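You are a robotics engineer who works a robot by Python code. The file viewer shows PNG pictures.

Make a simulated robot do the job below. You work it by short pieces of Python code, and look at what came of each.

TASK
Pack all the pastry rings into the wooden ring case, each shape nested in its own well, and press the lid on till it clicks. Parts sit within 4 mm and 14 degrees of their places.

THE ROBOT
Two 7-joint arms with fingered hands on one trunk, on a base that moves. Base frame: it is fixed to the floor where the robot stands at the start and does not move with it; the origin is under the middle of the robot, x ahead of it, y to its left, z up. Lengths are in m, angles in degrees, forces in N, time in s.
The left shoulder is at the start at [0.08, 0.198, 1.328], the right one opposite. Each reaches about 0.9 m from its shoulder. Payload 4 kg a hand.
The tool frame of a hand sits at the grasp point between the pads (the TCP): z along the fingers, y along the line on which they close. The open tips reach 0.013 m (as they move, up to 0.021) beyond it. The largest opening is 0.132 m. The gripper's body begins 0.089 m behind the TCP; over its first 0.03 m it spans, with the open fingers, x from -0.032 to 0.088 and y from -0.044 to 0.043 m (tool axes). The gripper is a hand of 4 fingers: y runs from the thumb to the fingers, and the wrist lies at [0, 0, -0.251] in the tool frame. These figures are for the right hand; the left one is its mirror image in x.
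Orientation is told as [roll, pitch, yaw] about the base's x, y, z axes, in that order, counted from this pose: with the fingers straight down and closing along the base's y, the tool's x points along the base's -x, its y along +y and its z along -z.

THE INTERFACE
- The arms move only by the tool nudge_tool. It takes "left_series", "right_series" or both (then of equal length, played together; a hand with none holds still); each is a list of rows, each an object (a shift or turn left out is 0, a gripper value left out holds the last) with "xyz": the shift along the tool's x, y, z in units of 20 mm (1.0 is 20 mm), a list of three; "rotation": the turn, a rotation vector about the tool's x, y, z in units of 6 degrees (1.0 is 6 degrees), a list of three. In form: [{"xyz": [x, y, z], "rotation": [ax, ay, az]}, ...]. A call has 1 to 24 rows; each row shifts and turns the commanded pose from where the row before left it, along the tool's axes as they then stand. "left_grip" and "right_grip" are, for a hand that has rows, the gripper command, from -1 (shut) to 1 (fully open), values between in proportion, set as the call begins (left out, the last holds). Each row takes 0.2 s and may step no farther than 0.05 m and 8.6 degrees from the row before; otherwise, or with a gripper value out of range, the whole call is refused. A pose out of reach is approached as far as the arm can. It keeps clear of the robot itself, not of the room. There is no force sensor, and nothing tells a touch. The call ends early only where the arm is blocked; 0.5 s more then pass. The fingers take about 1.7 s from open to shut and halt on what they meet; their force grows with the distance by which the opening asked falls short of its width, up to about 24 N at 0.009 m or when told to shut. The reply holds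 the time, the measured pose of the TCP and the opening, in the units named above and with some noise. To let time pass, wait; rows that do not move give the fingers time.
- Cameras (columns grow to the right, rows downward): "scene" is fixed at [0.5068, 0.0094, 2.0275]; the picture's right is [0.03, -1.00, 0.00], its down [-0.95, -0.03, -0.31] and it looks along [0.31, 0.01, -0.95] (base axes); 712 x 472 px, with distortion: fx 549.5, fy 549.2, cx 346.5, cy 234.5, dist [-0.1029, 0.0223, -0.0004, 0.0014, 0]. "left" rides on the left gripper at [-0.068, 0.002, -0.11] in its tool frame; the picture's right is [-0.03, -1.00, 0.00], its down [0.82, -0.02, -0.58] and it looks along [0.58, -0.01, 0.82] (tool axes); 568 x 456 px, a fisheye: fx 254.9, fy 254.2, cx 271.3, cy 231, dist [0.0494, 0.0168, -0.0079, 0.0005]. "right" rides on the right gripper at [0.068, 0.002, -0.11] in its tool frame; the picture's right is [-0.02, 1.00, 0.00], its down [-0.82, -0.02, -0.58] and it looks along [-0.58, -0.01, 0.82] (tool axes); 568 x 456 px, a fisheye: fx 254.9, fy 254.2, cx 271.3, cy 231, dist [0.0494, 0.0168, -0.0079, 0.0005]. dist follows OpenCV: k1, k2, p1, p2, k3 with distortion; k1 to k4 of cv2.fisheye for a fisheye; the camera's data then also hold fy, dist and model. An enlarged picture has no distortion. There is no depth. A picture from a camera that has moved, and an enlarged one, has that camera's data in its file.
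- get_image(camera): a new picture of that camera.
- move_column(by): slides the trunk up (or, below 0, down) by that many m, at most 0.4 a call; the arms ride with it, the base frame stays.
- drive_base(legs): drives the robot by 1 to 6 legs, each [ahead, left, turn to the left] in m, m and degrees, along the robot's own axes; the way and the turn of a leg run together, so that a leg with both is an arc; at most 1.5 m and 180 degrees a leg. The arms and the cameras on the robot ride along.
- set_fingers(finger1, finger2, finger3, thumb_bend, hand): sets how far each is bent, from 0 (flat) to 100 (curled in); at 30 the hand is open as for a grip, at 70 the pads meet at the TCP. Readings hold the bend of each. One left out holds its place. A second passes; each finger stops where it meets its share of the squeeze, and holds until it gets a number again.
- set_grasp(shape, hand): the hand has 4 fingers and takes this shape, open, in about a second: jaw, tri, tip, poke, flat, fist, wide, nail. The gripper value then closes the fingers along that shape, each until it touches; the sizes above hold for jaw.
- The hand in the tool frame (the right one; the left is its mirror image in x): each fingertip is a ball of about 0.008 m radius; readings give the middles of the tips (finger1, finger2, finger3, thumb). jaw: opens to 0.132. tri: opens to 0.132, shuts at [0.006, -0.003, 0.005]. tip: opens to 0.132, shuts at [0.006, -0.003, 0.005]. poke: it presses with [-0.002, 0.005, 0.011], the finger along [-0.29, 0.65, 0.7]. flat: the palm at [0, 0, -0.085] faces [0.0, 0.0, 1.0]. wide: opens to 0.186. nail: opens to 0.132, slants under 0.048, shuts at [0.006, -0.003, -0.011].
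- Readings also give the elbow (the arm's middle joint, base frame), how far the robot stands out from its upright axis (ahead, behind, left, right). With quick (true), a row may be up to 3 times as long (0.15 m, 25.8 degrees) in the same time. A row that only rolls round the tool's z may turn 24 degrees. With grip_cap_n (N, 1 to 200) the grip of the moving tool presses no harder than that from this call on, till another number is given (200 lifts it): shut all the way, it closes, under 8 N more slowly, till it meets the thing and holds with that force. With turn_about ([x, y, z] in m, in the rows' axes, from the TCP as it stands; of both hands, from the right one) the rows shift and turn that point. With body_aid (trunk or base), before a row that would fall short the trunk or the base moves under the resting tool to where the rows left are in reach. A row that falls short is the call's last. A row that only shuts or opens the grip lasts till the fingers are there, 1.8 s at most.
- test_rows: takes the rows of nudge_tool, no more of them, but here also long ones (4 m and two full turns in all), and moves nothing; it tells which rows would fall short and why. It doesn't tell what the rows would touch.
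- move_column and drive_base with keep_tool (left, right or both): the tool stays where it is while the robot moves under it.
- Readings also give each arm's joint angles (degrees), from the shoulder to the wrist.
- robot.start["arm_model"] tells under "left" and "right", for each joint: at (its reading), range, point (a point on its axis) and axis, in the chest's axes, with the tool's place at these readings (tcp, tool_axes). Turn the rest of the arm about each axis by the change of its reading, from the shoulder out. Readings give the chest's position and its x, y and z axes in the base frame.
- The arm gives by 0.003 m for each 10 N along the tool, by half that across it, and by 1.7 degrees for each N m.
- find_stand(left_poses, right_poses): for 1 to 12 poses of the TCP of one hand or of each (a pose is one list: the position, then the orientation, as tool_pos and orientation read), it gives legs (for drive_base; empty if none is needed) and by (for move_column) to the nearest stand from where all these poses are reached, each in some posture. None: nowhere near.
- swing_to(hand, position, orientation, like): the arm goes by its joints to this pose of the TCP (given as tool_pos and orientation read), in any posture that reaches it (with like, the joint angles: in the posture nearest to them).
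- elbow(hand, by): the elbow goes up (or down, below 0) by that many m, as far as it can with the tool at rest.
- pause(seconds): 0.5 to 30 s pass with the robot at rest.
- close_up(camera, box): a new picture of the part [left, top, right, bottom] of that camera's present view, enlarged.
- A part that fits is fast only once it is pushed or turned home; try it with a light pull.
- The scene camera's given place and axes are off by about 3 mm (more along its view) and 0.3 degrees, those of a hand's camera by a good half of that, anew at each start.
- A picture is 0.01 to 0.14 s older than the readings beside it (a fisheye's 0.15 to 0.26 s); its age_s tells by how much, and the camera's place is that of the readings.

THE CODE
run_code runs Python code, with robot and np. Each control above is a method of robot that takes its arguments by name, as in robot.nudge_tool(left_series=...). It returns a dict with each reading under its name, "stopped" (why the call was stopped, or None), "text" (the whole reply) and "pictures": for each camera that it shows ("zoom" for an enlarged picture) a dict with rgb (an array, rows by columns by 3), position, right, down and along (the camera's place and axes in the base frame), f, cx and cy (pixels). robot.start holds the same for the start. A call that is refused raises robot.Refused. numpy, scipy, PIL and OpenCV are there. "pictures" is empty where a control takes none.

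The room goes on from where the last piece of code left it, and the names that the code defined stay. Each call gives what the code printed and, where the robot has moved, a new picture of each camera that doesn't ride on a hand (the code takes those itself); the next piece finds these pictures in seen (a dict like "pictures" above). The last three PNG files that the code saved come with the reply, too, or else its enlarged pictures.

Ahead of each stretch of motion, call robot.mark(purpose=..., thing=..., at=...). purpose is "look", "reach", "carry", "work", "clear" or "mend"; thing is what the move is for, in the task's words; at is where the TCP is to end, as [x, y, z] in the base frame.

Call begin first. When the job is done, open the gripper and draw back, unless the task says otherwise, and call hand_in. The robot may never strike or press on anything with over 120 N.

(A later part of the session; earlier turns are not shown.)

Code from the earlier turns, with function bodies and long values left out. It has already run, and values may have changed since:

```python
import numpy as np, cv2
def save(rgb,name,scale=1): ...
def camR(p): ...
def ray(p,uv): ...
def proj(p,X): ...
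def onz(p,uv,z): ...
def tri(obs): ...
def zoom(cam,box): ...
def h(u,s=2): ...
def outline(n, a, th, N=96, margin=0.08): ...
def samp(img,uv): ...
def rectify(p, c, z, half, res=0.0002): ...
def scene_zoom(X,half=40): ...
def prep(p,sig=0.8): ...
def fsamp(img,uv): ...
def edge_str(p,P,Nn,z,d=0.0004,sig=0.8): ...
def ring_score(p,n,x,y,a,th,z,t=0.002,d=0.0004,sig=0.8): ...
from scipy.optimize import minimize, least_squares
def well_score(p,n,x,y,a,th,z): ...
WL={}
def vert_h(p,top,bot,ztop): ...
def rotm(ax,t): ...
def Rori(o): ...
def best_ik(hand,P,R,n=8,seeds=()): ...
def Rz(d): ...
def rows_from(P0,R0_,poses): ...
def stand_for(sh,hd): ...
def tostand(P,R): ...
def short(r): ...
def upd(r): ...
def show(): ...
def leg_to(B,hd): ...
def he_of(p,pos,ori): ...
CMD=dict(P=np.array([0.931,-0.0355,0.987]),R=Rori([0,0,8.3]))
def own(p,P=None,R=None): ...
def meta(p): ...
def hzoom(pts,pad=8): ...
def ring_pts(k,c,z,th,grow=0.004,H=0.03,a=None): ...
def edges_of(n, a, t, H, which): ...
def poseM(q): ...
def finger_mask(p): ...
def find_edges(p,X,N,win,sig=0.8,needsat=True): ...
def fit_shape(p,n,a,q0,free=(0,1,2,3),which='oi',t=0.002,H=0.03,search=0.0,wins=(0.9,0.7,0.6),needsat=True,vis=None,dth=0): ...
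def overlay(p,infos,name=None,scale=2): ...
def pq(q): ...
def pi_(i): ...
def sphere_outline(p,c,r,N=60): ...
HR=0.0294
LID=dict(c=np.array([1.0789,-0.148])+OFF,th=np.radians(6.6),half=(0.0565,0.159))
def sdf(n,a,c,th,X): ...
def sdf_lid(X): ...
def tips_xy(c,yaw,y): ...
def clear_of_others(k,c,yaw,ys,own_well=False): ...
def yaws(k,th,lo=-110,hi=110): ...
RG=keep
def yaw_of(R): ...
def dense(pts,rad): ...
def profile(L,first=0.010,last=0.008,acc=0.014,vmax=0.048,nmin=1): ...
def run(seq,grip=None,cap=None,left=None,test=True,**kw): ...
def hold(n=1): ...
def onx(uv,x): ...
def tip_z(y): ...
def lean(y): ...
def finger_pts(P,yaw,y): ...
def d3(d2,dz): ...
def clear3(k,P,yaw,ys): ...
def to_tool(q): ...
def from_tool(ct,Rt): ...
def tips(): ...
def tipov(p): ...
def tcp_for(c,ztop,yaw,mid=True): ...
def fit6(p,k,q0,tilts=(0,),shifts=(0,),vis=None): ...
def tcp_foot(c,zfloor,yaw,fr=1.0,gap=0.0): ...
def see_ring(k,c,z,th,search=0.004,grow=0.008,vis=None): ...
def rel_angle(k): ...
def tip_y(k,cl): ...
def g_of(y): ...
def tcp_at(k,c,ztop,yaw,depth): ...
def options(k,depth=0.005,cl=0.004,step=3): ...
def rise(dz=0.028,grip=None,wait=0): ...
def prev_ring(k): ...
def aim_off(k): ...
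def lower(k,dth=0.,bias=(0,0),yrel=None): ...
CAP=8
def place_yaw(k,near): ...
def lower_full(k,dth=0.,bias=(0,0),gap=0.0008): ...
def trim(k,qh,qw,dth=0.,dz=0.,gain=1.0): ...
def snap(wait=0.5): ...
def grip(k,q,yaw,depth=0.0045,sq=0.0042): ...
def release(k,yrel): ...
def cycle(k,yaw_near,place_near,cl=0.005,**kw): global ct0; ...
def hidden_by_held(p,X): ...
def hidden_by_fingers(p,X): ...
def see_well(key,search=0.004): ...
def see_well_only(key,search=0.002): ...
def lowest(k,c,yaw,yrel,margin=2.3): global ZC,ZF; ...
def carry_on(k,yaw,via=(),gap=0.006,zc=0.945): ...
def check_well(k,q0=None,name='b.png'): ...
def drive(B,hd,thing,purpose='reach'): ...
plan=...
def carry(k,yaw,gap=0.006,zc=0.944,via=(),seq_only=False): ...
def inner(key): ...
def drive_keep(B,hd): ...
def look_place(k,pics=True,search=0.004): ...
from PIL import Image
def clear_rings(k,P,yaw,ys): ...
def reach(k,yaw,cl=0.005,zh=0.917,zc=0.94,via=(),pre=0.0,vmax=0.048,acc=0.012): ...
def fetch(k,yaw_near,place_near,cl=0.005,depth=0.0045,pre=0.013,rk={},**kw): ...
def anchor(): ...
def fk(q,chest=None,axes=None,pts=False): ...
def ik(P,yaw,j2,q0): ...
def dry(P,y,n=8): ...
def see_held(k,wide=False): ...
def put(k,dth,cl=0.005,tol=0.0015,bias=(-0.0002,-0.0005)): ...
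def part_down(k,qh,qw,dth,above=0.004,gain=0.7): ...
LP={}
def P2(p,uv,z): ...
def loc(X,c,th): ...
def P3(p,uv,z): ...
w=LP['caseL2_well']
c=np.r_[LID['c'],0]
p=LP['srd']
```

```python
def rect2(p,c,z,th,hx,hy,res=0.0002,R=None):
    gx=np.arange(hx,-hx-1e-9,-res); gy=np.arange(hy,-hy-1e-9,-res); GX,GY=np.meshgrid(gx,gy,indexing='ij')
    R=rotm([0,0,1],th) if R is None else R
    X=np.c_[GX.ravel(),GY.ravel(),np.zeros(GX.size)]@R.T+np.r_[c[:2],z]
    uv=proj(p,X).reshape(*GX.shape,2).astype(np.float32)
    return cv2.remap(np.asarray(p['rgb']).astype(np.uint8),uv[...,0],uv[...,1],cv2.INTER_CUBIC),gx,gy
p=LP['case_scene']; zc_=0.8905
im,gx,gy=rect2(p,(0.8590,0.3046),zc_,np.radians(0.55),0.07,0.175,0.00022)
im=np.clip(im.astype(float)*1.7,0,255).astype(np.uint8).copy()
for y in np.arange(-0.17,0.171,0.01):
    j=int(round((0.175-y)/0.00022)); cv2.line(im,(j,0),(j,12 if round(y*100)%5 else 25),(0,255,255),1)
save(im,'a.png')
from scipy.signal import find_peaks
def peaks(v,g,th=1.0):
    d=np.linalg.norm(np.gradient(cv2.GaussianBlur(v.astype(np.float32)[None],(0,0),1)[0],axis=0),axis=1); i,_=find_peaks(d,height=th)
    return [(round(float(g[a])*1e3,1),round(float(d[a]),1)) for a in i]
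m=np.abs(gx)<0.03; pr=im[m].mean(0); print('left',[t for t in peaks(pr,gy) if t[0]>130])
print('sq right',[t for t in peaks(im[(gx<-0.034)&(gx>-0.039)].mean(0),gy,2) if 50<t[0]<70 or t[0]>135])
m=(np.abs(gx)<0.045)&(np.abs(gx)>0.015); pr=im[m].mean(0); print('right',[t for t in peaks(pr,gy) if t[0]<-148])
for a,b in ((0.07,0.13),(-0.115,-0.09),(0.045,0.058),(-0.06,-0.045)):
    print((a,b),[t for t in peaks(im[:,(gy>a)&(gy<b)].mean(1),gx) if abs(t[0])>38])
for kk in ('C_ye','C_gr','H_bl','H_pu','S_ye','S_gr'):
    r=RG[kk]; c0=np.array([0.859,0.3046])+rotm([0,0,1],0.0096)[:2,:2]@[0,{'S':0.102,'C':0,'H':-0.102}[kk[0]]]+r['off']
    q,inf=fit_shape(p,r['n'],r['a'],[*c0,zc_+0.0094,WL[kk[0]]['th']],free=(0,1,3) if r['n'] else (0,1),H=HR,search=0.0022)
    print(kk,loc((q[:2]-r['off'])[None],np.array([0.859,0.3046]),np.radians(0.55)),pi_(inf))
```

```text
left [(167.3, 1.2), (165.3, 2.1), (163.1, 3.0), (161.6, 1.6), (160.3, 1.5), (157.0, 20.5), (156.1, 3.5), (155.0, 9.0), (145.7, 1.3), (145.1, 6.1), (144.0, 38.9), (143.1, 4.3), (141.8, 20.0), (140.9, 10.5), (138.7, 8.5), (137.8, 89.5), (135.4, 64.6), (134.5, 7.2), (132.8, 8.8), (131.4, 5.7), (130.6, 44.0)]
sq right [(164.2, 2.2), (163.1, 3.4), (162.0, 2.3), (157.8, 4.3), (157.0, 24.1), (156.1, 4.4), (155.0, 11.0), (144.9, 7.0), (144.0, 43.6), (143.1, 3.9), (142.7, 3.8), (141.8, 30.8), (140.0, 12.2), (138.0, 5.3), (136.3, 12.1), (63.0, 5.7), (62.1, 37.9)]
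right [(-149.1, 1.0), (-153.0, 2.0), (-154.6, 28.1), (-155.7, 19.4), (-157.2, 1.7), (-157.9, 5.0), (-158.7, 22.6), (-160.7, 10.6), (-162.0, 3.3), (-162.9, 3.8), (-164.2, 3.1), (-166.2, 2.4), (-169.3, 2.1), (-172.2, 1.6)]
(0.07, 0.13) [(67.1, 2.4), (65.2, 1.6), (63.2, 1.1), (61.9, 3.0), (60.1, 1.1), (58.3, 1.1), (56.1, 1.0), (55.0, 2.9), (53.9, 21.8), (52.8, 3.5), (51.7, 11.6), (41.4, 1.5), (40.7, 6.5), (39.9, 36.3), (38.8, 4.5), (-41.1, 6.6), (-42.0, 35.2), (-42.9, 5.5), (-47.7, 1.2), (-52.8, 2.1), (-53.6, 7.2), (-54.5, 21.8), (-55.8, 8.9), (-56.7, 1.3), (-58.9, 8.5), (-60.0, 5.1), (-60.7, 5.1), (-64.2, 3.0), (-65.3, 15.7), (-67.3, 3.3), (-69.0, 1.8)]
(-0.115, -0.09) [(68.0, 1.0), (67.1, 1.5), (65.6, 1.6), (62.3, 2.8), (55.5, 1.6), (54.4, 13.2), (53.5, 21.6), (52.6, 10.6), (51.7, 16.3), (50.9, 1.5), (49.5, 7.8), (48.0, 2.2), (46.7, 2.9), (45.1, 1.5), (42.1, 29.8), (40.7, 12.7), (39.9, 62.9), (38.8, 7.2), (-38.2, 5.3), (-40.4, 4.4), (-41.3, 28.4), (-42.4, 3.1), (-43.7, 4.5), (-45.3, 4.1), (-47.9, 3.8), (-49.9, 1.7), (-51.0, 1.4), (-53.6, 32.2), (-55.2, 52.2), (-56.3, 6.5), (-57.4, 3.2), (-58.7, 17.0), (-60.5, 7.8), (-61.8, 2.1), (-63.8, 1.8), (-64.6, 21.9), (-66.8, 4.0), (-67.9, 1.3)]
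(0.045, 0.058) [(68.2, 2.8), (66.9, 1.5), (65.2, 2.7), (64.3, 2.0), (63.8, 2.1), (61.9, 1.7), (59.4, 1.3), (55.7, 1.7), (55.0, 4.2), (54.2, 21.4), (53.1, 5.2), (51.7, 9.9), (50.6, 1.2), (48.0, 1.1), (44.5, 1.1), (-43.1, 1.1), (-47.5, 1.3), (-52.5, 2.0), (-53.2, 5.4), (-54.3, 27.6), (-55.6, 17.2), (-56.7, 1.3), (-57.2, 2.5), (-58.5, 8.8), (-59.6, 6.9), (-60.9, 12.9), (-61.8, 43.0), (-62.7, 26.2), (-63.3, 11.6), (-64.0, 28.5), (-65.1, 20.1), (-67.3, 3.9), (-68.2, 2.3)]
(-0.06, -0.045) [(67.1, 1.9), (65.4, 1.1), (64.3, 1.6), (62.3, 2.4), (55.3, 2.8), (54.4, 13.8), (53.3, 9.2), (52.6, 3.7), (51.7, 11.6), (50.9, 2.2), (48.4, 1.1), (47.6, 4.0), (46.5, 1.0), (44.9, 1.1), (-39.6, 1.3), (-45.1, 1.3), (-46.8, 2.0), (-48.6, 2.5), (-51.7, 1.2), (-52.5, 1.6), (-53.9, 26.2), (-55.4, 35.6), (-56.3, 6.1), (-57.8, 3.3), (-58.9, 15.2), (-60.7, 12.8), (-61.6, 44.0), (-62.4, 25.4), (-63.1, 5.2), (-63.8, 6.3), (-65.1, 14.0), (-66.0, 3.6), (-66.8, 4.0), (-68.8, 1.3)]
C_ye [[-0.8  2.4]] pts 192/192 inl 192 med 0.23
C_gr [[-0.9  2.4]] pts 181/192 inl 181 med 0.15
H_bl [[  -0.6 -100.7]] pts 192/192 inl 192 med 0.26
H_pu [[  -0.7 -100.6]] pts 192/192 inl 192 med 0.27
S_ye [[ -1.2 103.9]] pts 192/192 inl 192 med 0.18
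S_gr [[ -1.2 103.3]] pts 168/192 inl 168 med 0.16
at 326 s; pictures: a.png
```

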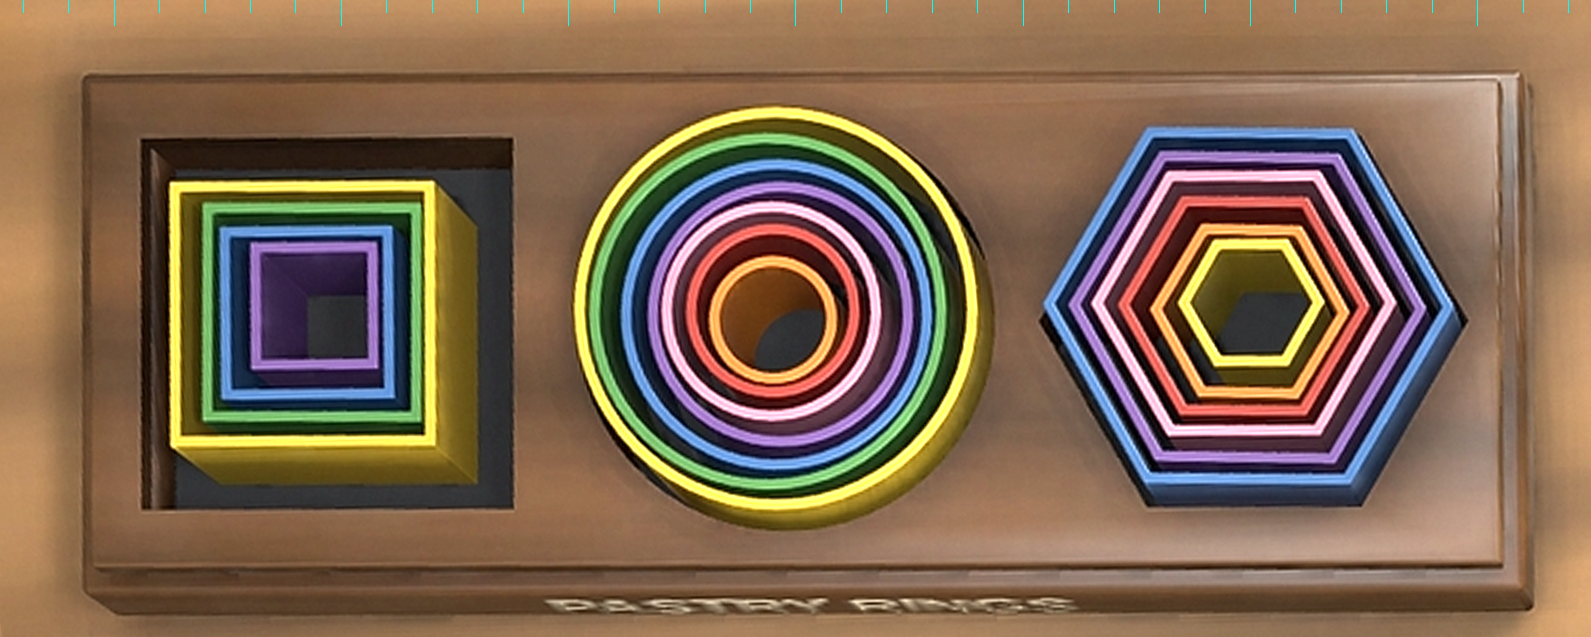

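```python
rise(0.018)
yaw=-90+np.degrees(LID['th']); Pk=np.r_[LID['c']+[0,-0.001],0.924]; zc=0.94
d=Pk[:2]-CMD['P'][:2]; d/=np.linalg.norm(d)
seq=plan([np.r_[CMD['P'][:2]+0.05*d,zc],np.r_[Pk[:2],zc],Pk],yaw,rad=[(0.03,0.03),(0.04,0.010)],first=0.012,acc=0.012,last=0.004)
robot.mark(purpose='reach',thing='lid',at=[float(Pk[0]),float(Pk[1]),0.902])
run(seq,grip=g_of(0.024),cap=CAP); snap(); tips(); show()
def box_pts(c,z,th,hx,hy): return np.c_[np.array([[hx,hy],[hx,-hy],[-hx,-hy],[-hx,hy]])@rotm([0,0,1],th)[:2,:2].T+c[:2],np.full(4,z)]
LP['k1']=hzoom(np.vstack([box_pts(LID['c'],0.902,LID['th'],0.02,0.04),box_pts(LID['c'],0.886,LID['th'],0.02,0.04)]))
LP['k1w']=own(robot.get_image(camera='right')['pictures']['right'])
LP['k1m']=own(zoom('right',[130,60,420,350]))
overlay(LP['k1'],tipov(LP['k1']),'a.png'); overlay(LP['k1w'],[],'b.png'); overlay(LP['k1m'],[],'c.png')
```

```text
t 327.4 rows 3 err [-2.4  3.4  1.1] ori [0.1 0.  0.5] w 84.2 chest z 1.3095
  t 331.6 rows 17 err [2.1 4.1 3.2] ori [ 0.1  0.  -0.1] w 30.9 chest z 1.3103
  tips [[18.0, 22.5, 4.2], [-17.7, 24.0, 5.2], [-18.0, -24.0, 4.5], [17.9, -23.5, 6.0]] [61.0, 61.0, 61.0, 61.0] 332.1
t 332.1 tcp [1.087, -0.1516, 0.9267] [0.0, -0.1, -83.2] w 0.0309 chest [0.3485, 0.0989, 1.3103] q [34.4, 43.8, 39.8, 8.4, 36.6, -112.0, 19.9]
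at 332 s; pictures: scene, a.png, b.png, c.png
```

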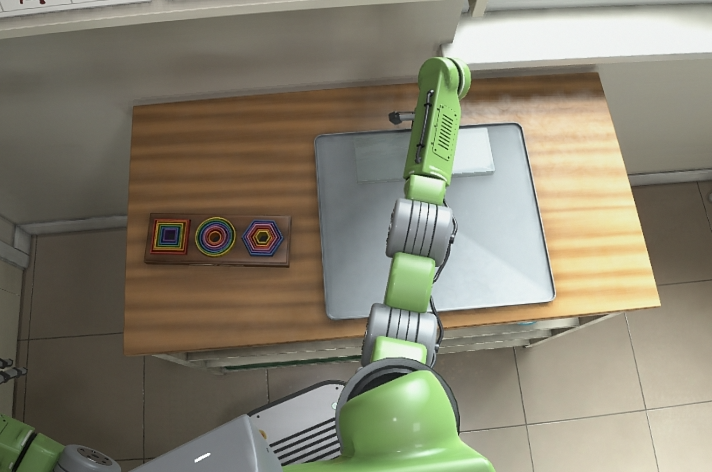

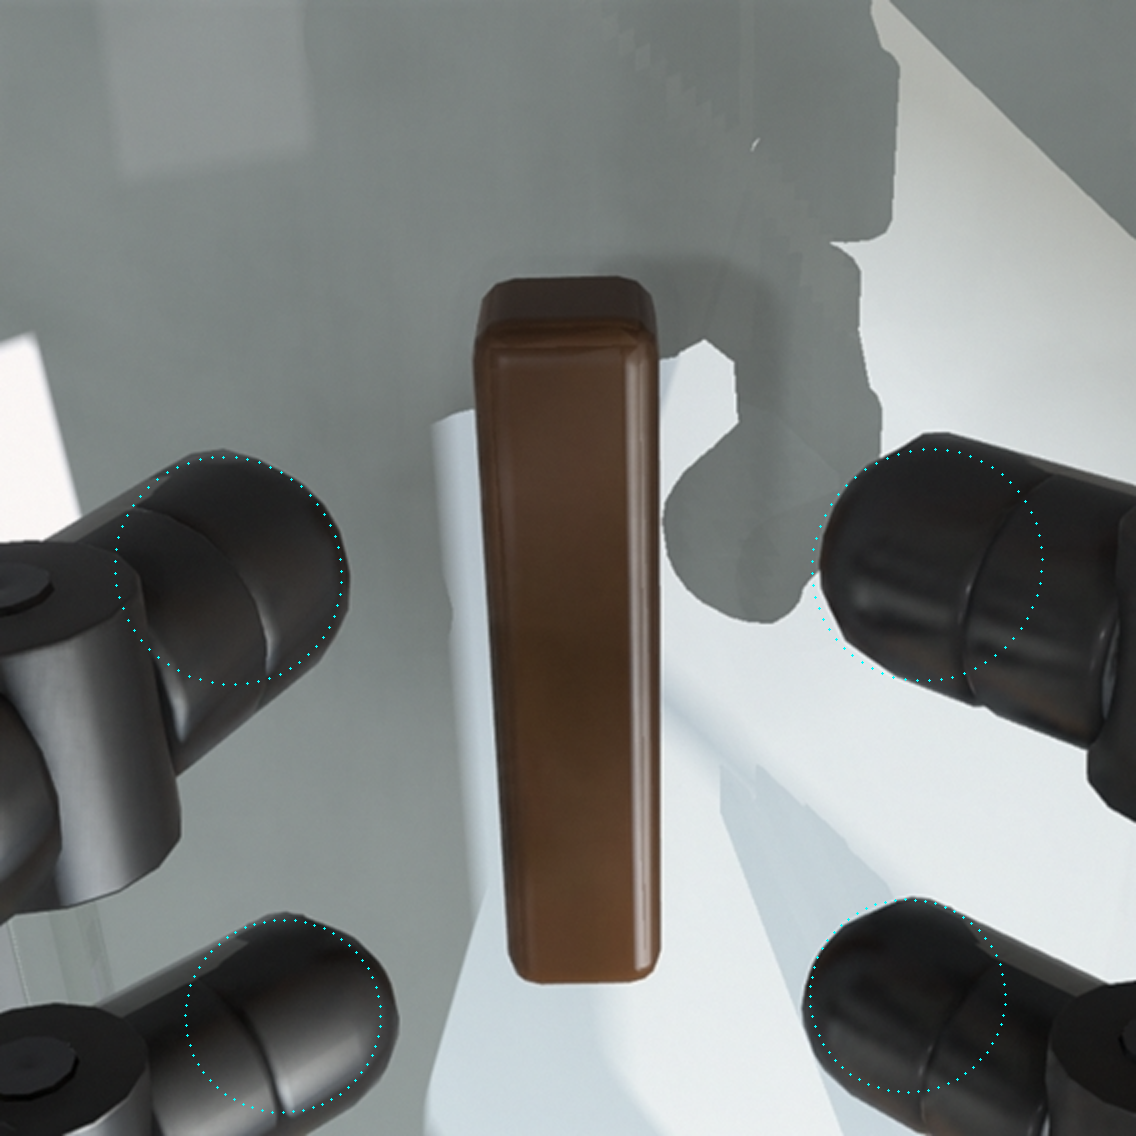

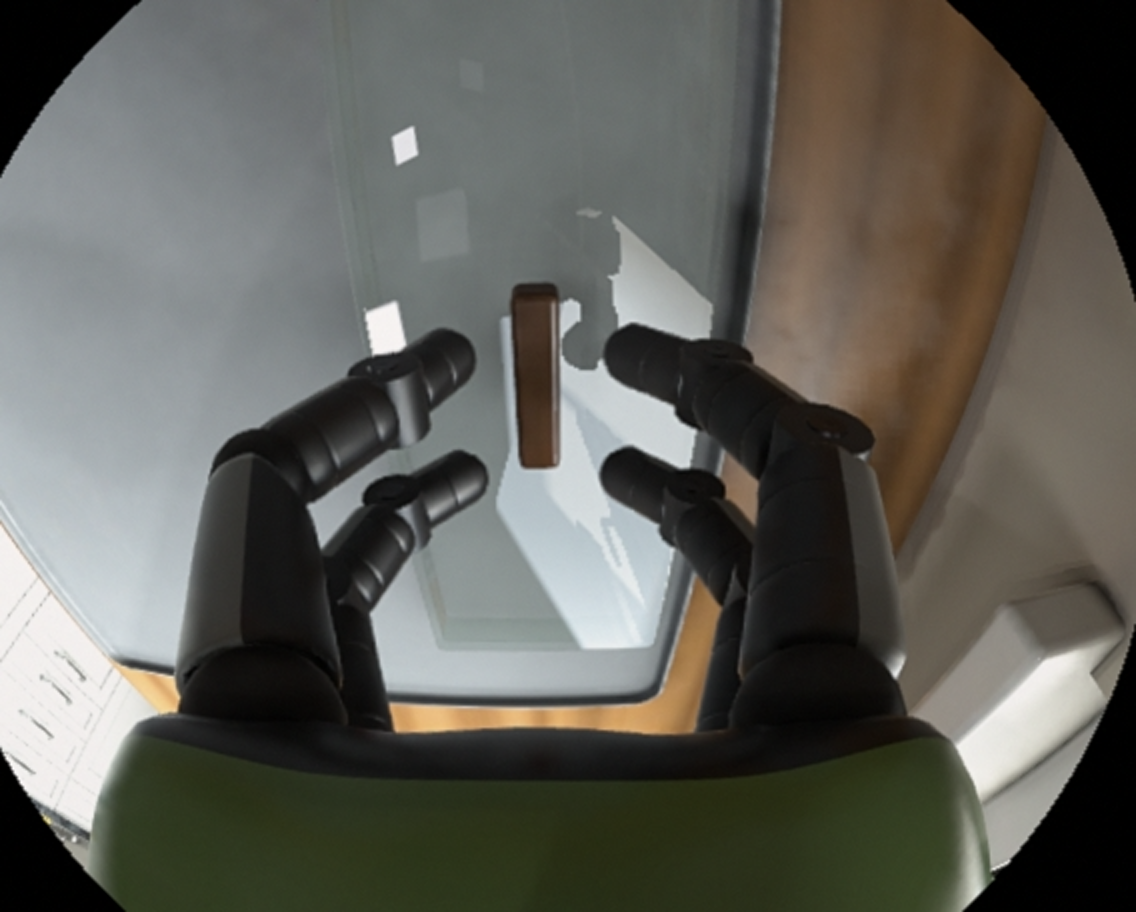

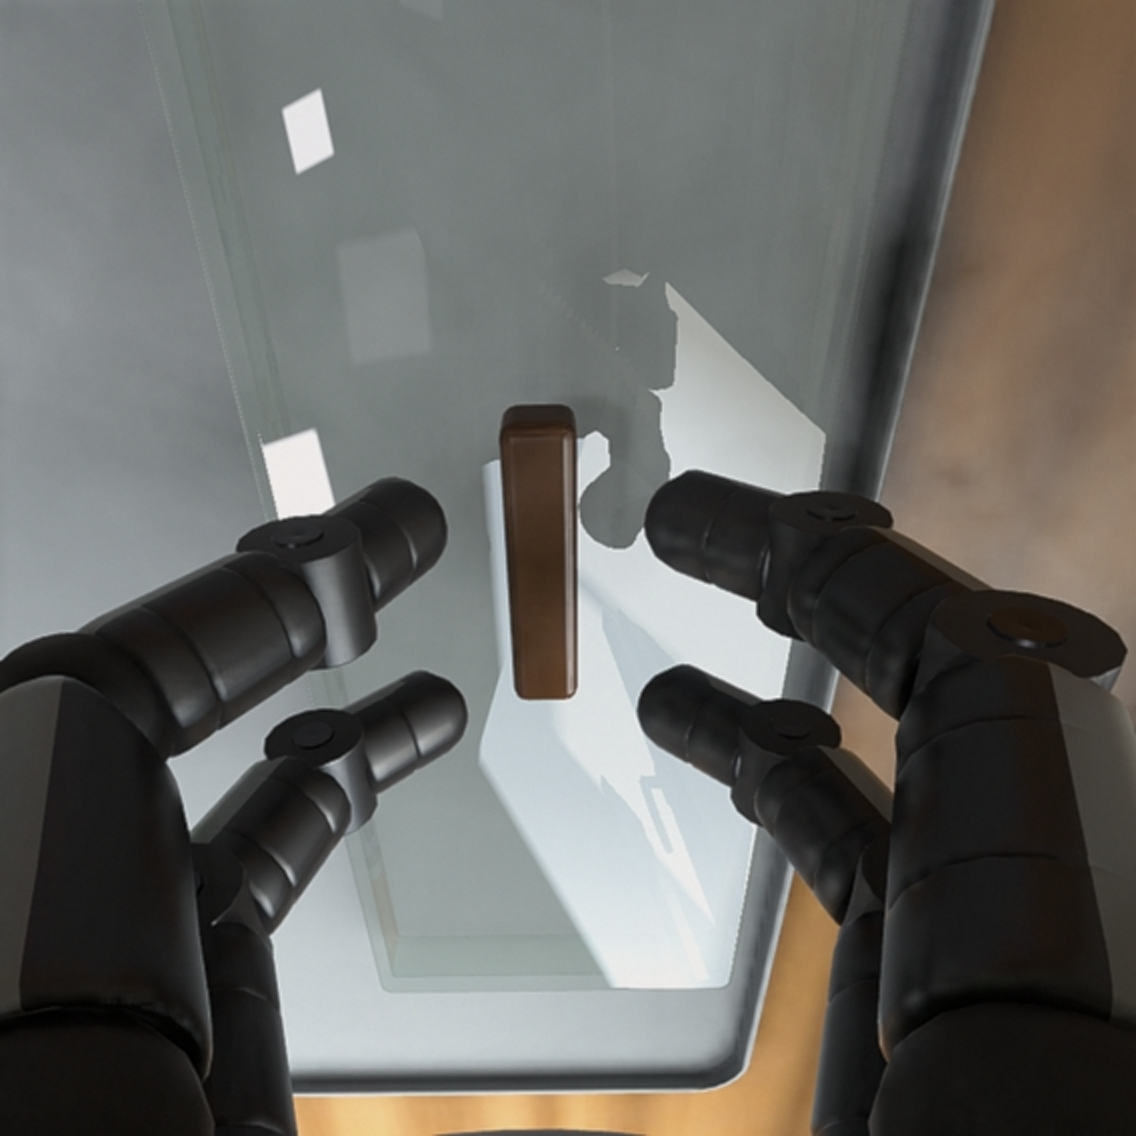

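```python
def knob_mask(p,seed):
    rgb=np.asarray(p['rgb']).astype(np.float32); g=cv2.GaussianBlur(rgb,(0,0),0.6)
    m=((g[...,0]-g[...,2]>6)&(g[...,0]>g[...,1]*1.08)).astype(np.uint8); m=cv2.morphologyEx(m,cv2.MORPH_CLOSE,np.ones((7,7),np.uint8))
    n,lab=cv2.connectedComponents(m); l=lab[int(seed[1]),int(seed[0])]; return (lab==l)
def knob_hull(p,v,R=None):
    cx,cy,zt,th,w,L,h,rho=v; R=rotm([0,0,1],th) if R is None else R
    u=np.array([(np.cos(a)*np.cos(b),np.sin(a)*np.cos(b),np.sin(b)) for a in np.linspace(0,2*np.pi,24,endpoint=False) for b in np.linspace(-np.pi/2,np.pi/2,9)])
    C=np.array([(sx*(w/2-rho),sy*(L/2-rho),z) for sx in(-1,1) for sy in(-1,1) for z in(-rho,-h+rho)])
    X=(C[:,None]+rho*u[None]).reshape(-1,3)@R.T+[cx,cy,zt]; uv=proj(p,X)
    from scipy.spatial import ConvexHull
    return ConvexHull(uv),uv
def hull_d(p,v,pts,R=None):
    H,_=knob_hull(p,v,R); return (pts@H.equations[:,:2].T+H.equations[:,2]).max(1)
def knob_pts(p,seed,vmax=1e9):
    m=knob_mask(p,seed); cs,_=cv2.findContours(m.astype(np.uint8),cv2.RETR_EXTERNAL,cv2.CHAIN_APPROX_NONE); c=max(cs,key=len)[:,0].astype(float)
    ctr=c.mean(0); n=c-ctr; c=c+0.3*np.sign(n); return c[c[:,1]<vmax][::2]
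def shifted(p,d): q=dict(p); q['position']=np.array(p['position'])+d; return q
pA=LP['k1']; pB=shifted(LP['knob1'],np.array([0.6-2.1,4.9-4.1,2.2-3.2])*1e-3)
sA=proj(pA,[[*LID['c'],0.902]])[0]; sB=proj(pB,[[*(LID['c']+[-0.003,0.025]),0.897]])[0]; print(sA,sB)
A=knob_pts(pA,sA); Bp=knob_pts(pB,sB,proj(pB,[[*(LID['c']+[0,0.0]),0.902]])[0][1])
v0=np.array([*LID['c'],0.902,LID['th'],0.013,0.060,0.016,0.0025]); sc=np.array([1e-3]*3+[0.02]+[1e-3]*4)
s=least_squares(lambda u:np.r_[hull_d(pA,v0+u*sc,A),hull_d(pB,v0+u*sc,Bp)],np.zeros(8),loss='soft_l1',diff_step=None,x_scale=1.0,jac='3-point'); v=v0+s.x*sc
print((v[:3]).round(4),np.degrees(v[3]).round(2),(v[4:]*1e3).round(1),np.median(np.abs(s.fun)).round(2)); KN=v.copy()
for p_,pts,nm in((pA,A,'a.png'),(pB,Bp,'b.png')):
    H,uv=knob_hull(p_,v); overlay(p_,[pts[::3],uv[H.vertices]],nm,scale=1)
p=LP['k1m']; c=v[:3]
for z in (v[2]-v[6],):
    print(z,'left edge',loc(P2(p,[(142,12),(228,350),(384,988)],z),c,v[3]).tolist(),'right',loc(P2(p,[(825,440),(819,490),(729,983)],z),c,v[3]).tolist(),'far end',loc(P2(p,[(450,991),(660,988)],z),c,v[3]).tolist())
print('foot', loc(P2(p,[(397,935),(580,934)],0.862),c,v[3]).tolist())
```

```text
[295.02127272 341.31975037] [278.0711214  347.03393433]
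[ 1.0839 -0.1581  0.9013] 6.78 [13.3 57.8 17.6  2.8] 0.59
0.8836486580372909 left edge [[-56.0, 85.8], [-55.7, 39.4], [-56.6, -154.8]] right [[55.1, 20.2], [55.7, 10.2], [55.2, -155.0]] far end [[-35.3, -157.0], [33.0, -157.2]]
foot [[-56.1, -156.1], [7.7, -157.3]]
at 332 s; pictures: a.png, b.png
```

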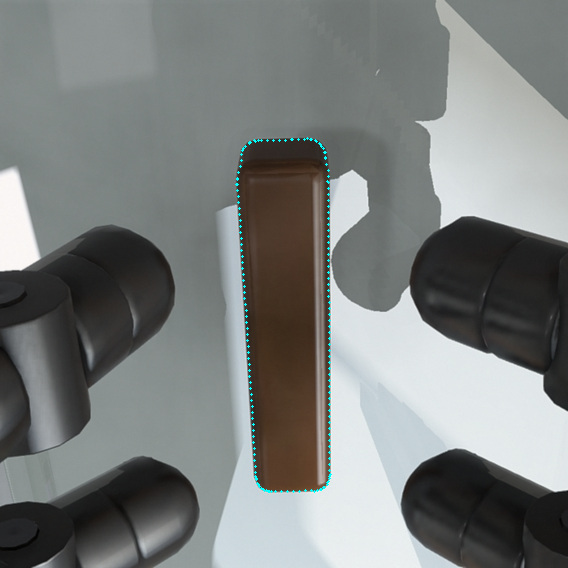

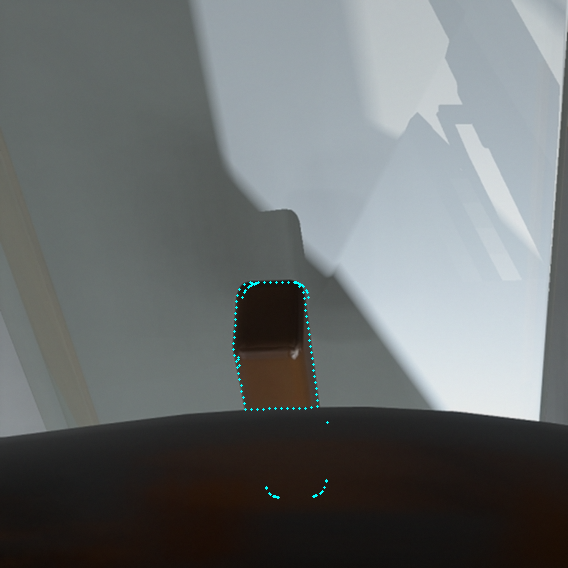

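```python
def enh(p,name,scale=2,lo=1,hi=99):
    a=np.asarray(p['rgb']).astype(np.float32); l,h=np.percentile(a,[lo,hi]); a=np.clip((a-l)/(h-l),0,1)*255
    save(cv2.resize(a.astype(np.uint8),None,fx=scale,fy=scale,interpolation=cv2.INTER_CUBIC),name)
LP['eL']=own(zoom('right',[140,40,220,120])); LP['eR']=own(zoom('right',[320,40,400,120])); LP['eF']=own(zoom('right',[195,265,275,345]))
enh(LP['eL'],'a.png'); enh(LP['eF'],'b.png',lo=15)
zt=0.8840
for nm,sg in (('eL',-1),('eR',1)):
    p=LP[nm]; im,gx,gy=rect2(p,KN[:2]+rotm([0,0,1],KN[3])[:2,:2]@[sg*0.052,0.075],zt,KN[3],0.012,0.012,0.0001)
    print(nm,[(round(a+sg*52,1),b) for a,b in peaks(im.mean(1),gx,0.25)], 'cam x',loc(np.array([p['position']]),KN[:3],KN[3]),'cam h',round((p['position'][2]-zt)*1e3,1))
LP['case_scene2']=zoom('scene',[135,185,305,298]); overlay(LP['case_scene2'],[],'c.png')
```

```text
eL [(-42.9, 0.3), (-46.6, 0.5), (-47.1, 2.5), (-47.4, 1.5), (-48.0, 1.1), (-48.5, 0.5), (-48.8, 1.5), (-49.3, 0.6), (-50.0, 0.3), (-51.4, 0.8), (-52.0, 4.5), (-55.5, 1.8), (-55.7, 1.0), (-55.9, 4.4), (-56.2, 6.7), (-56.5, 0.9)] cam x [[ 3.3 69.2]] cam h 150.0
eR [(63.8, 0.6), (63.3, 1.0), (62.0, 3.1), (59.8, 1.3), (59.2, 1.1), (58.5, 1.1), (57.3, 0.9), (56.8, 2.2), (56.0, 3.9), (55.5, 2.3), (54.7, 0.4), (53.4, 0.4), (52.9, 0.8), (52.5, 1.5), (50.9, 0.3), (50.1, 0.7), (49.8, 0.5), (49.2, 0.6), (48.7, 0.8), (48.4, 2.4), (47.8, 0.4), (43.1, 0.4), (42.5, 0.3), (41.3, 0.3), (40.3, 0.5)] cam x [[ 3.3 69.2]] cam h 150.0
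at 332 s; pictures: a.png, b.png, c.png
```

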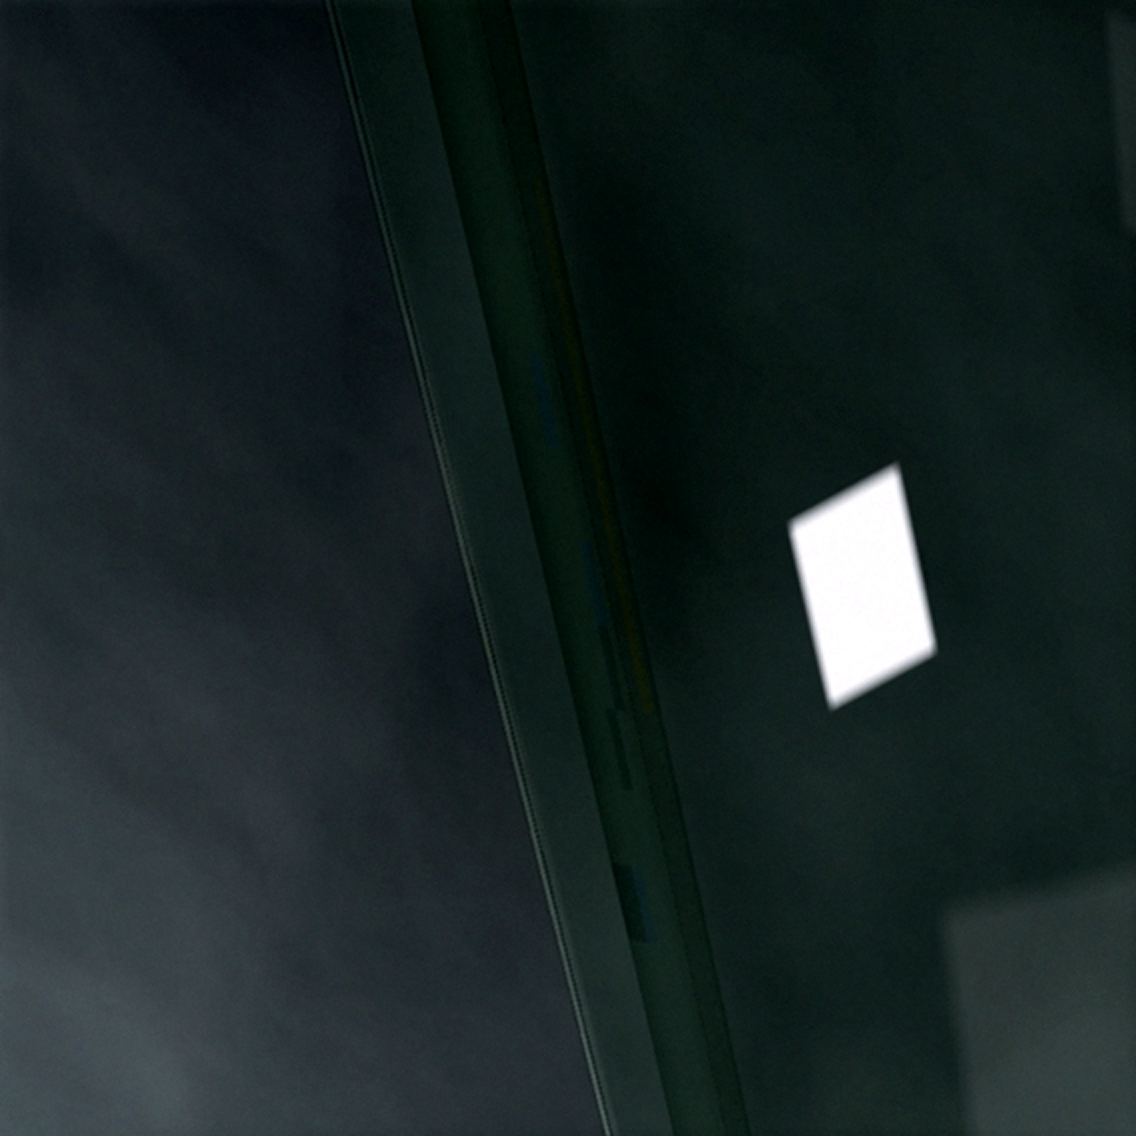

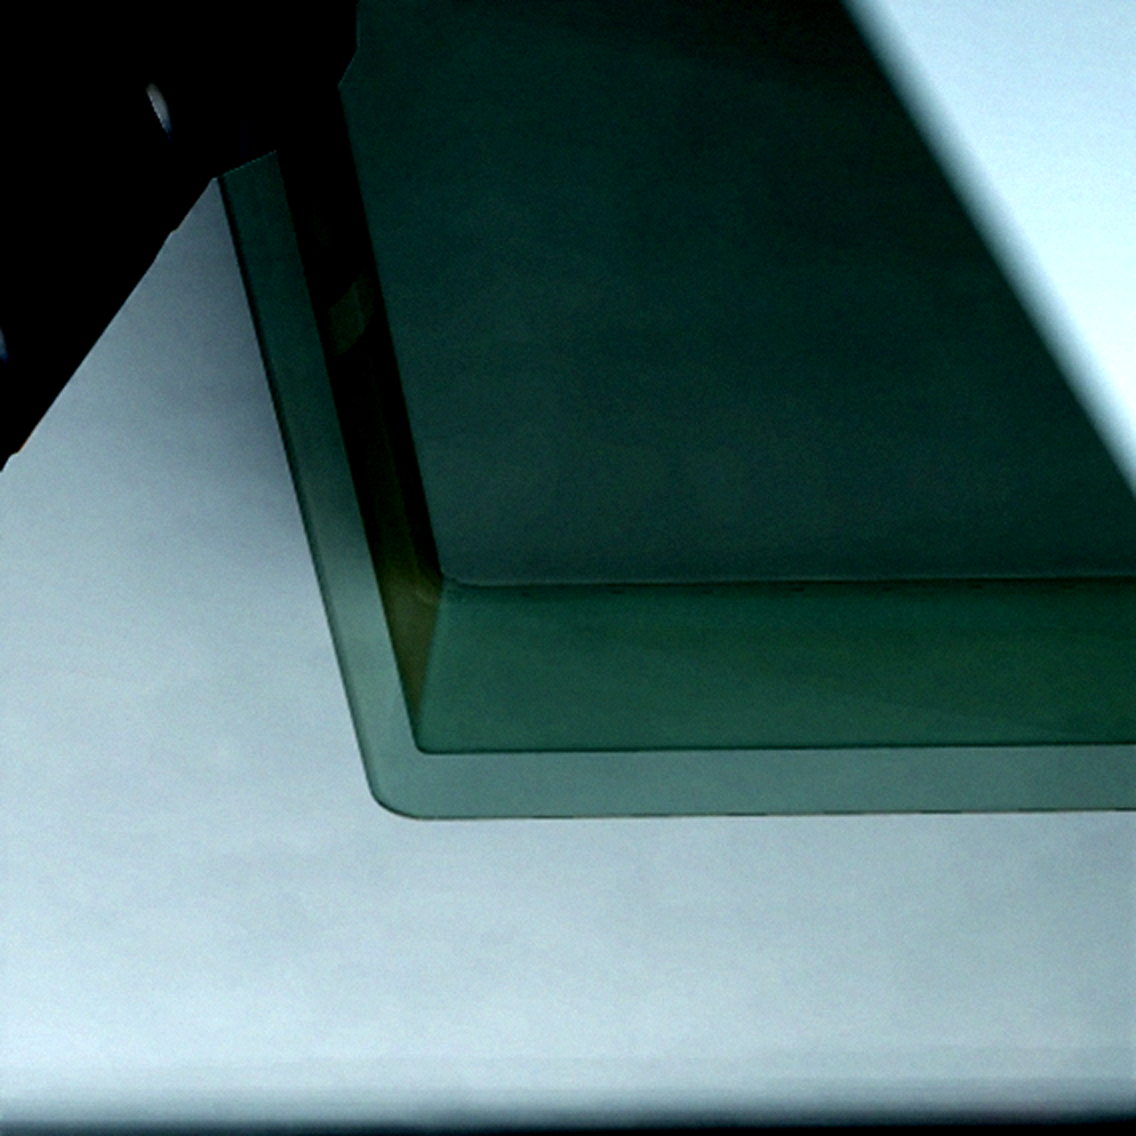

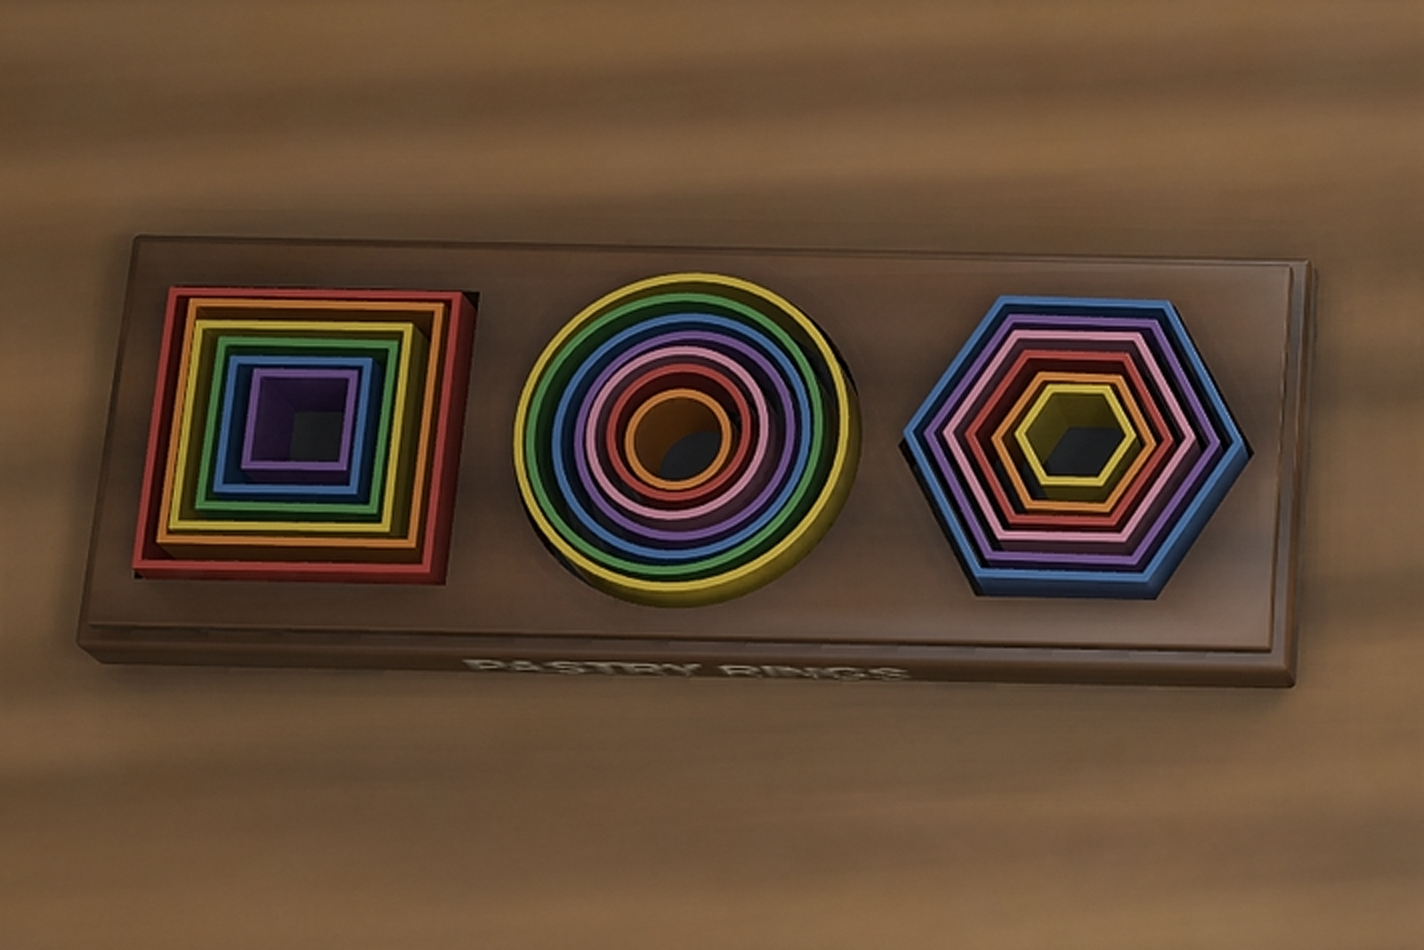

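```python
yaw=-90+np.degrees(KN[3])-0.1; P=np.r_[KN[:2]+[0.0003,0.0],0.900]
robot.mark(purpose='reach',thing='lid',at=P.tolist())
run(plan([np.r_[P[:2],CMD['P'][2]-0.005],P],yaw,rad=[(0.003,0.003)],last=0.005,acc=0.005,first=0.007)); 
run(hold(1),grip=-1,cap=16,test=False); tips(); snap(); tips()
LP['k2']=hzoom(np.vstack([box_pts(KN,0.902,KN[3],0.022,0.04),box_pts(KN,0.884,KN[3],0.022,0.04)]))
LP['k2m']=own(zoom('right',[115,50,435,370]))
H,uv=knob_hull(LP['k2'],KN); overlay(LP['k2'],tipov(LP['k2'])+[uv[H.vertices]],'a.png'); overlay(LP['k2m'],[],'b.png')
```

```text
t 333.2 rows 4 err [1.4 5.3 2.5] ori [ 0.   0.  -0.1] w 30.9 chest z 1.3069
  t 334.8 rows 1 err [1.4 5.2 2.4] ori [0.1 0.1 0. ] w 7.5 chest z 1.3068
  tips [[17.9, 13.1, 5.4], [-18.1, 12.5, 4.4], [-18.0, -11.3, 5.4], [18.1, -10.5, 4.7]] [67.0, 67.0, 68.0, 68.0] 334.8
  tips [[17.9, 13.1, 5.4], [-18.1, 12.5, 4.4], [-18.0, -11.3, 5.4], [18.1, -10.5, 4.7]] [67.0, 67.0, 68.0, 68.0] 335.3
at 335 s; pictures: scene, a.png, b.png
```

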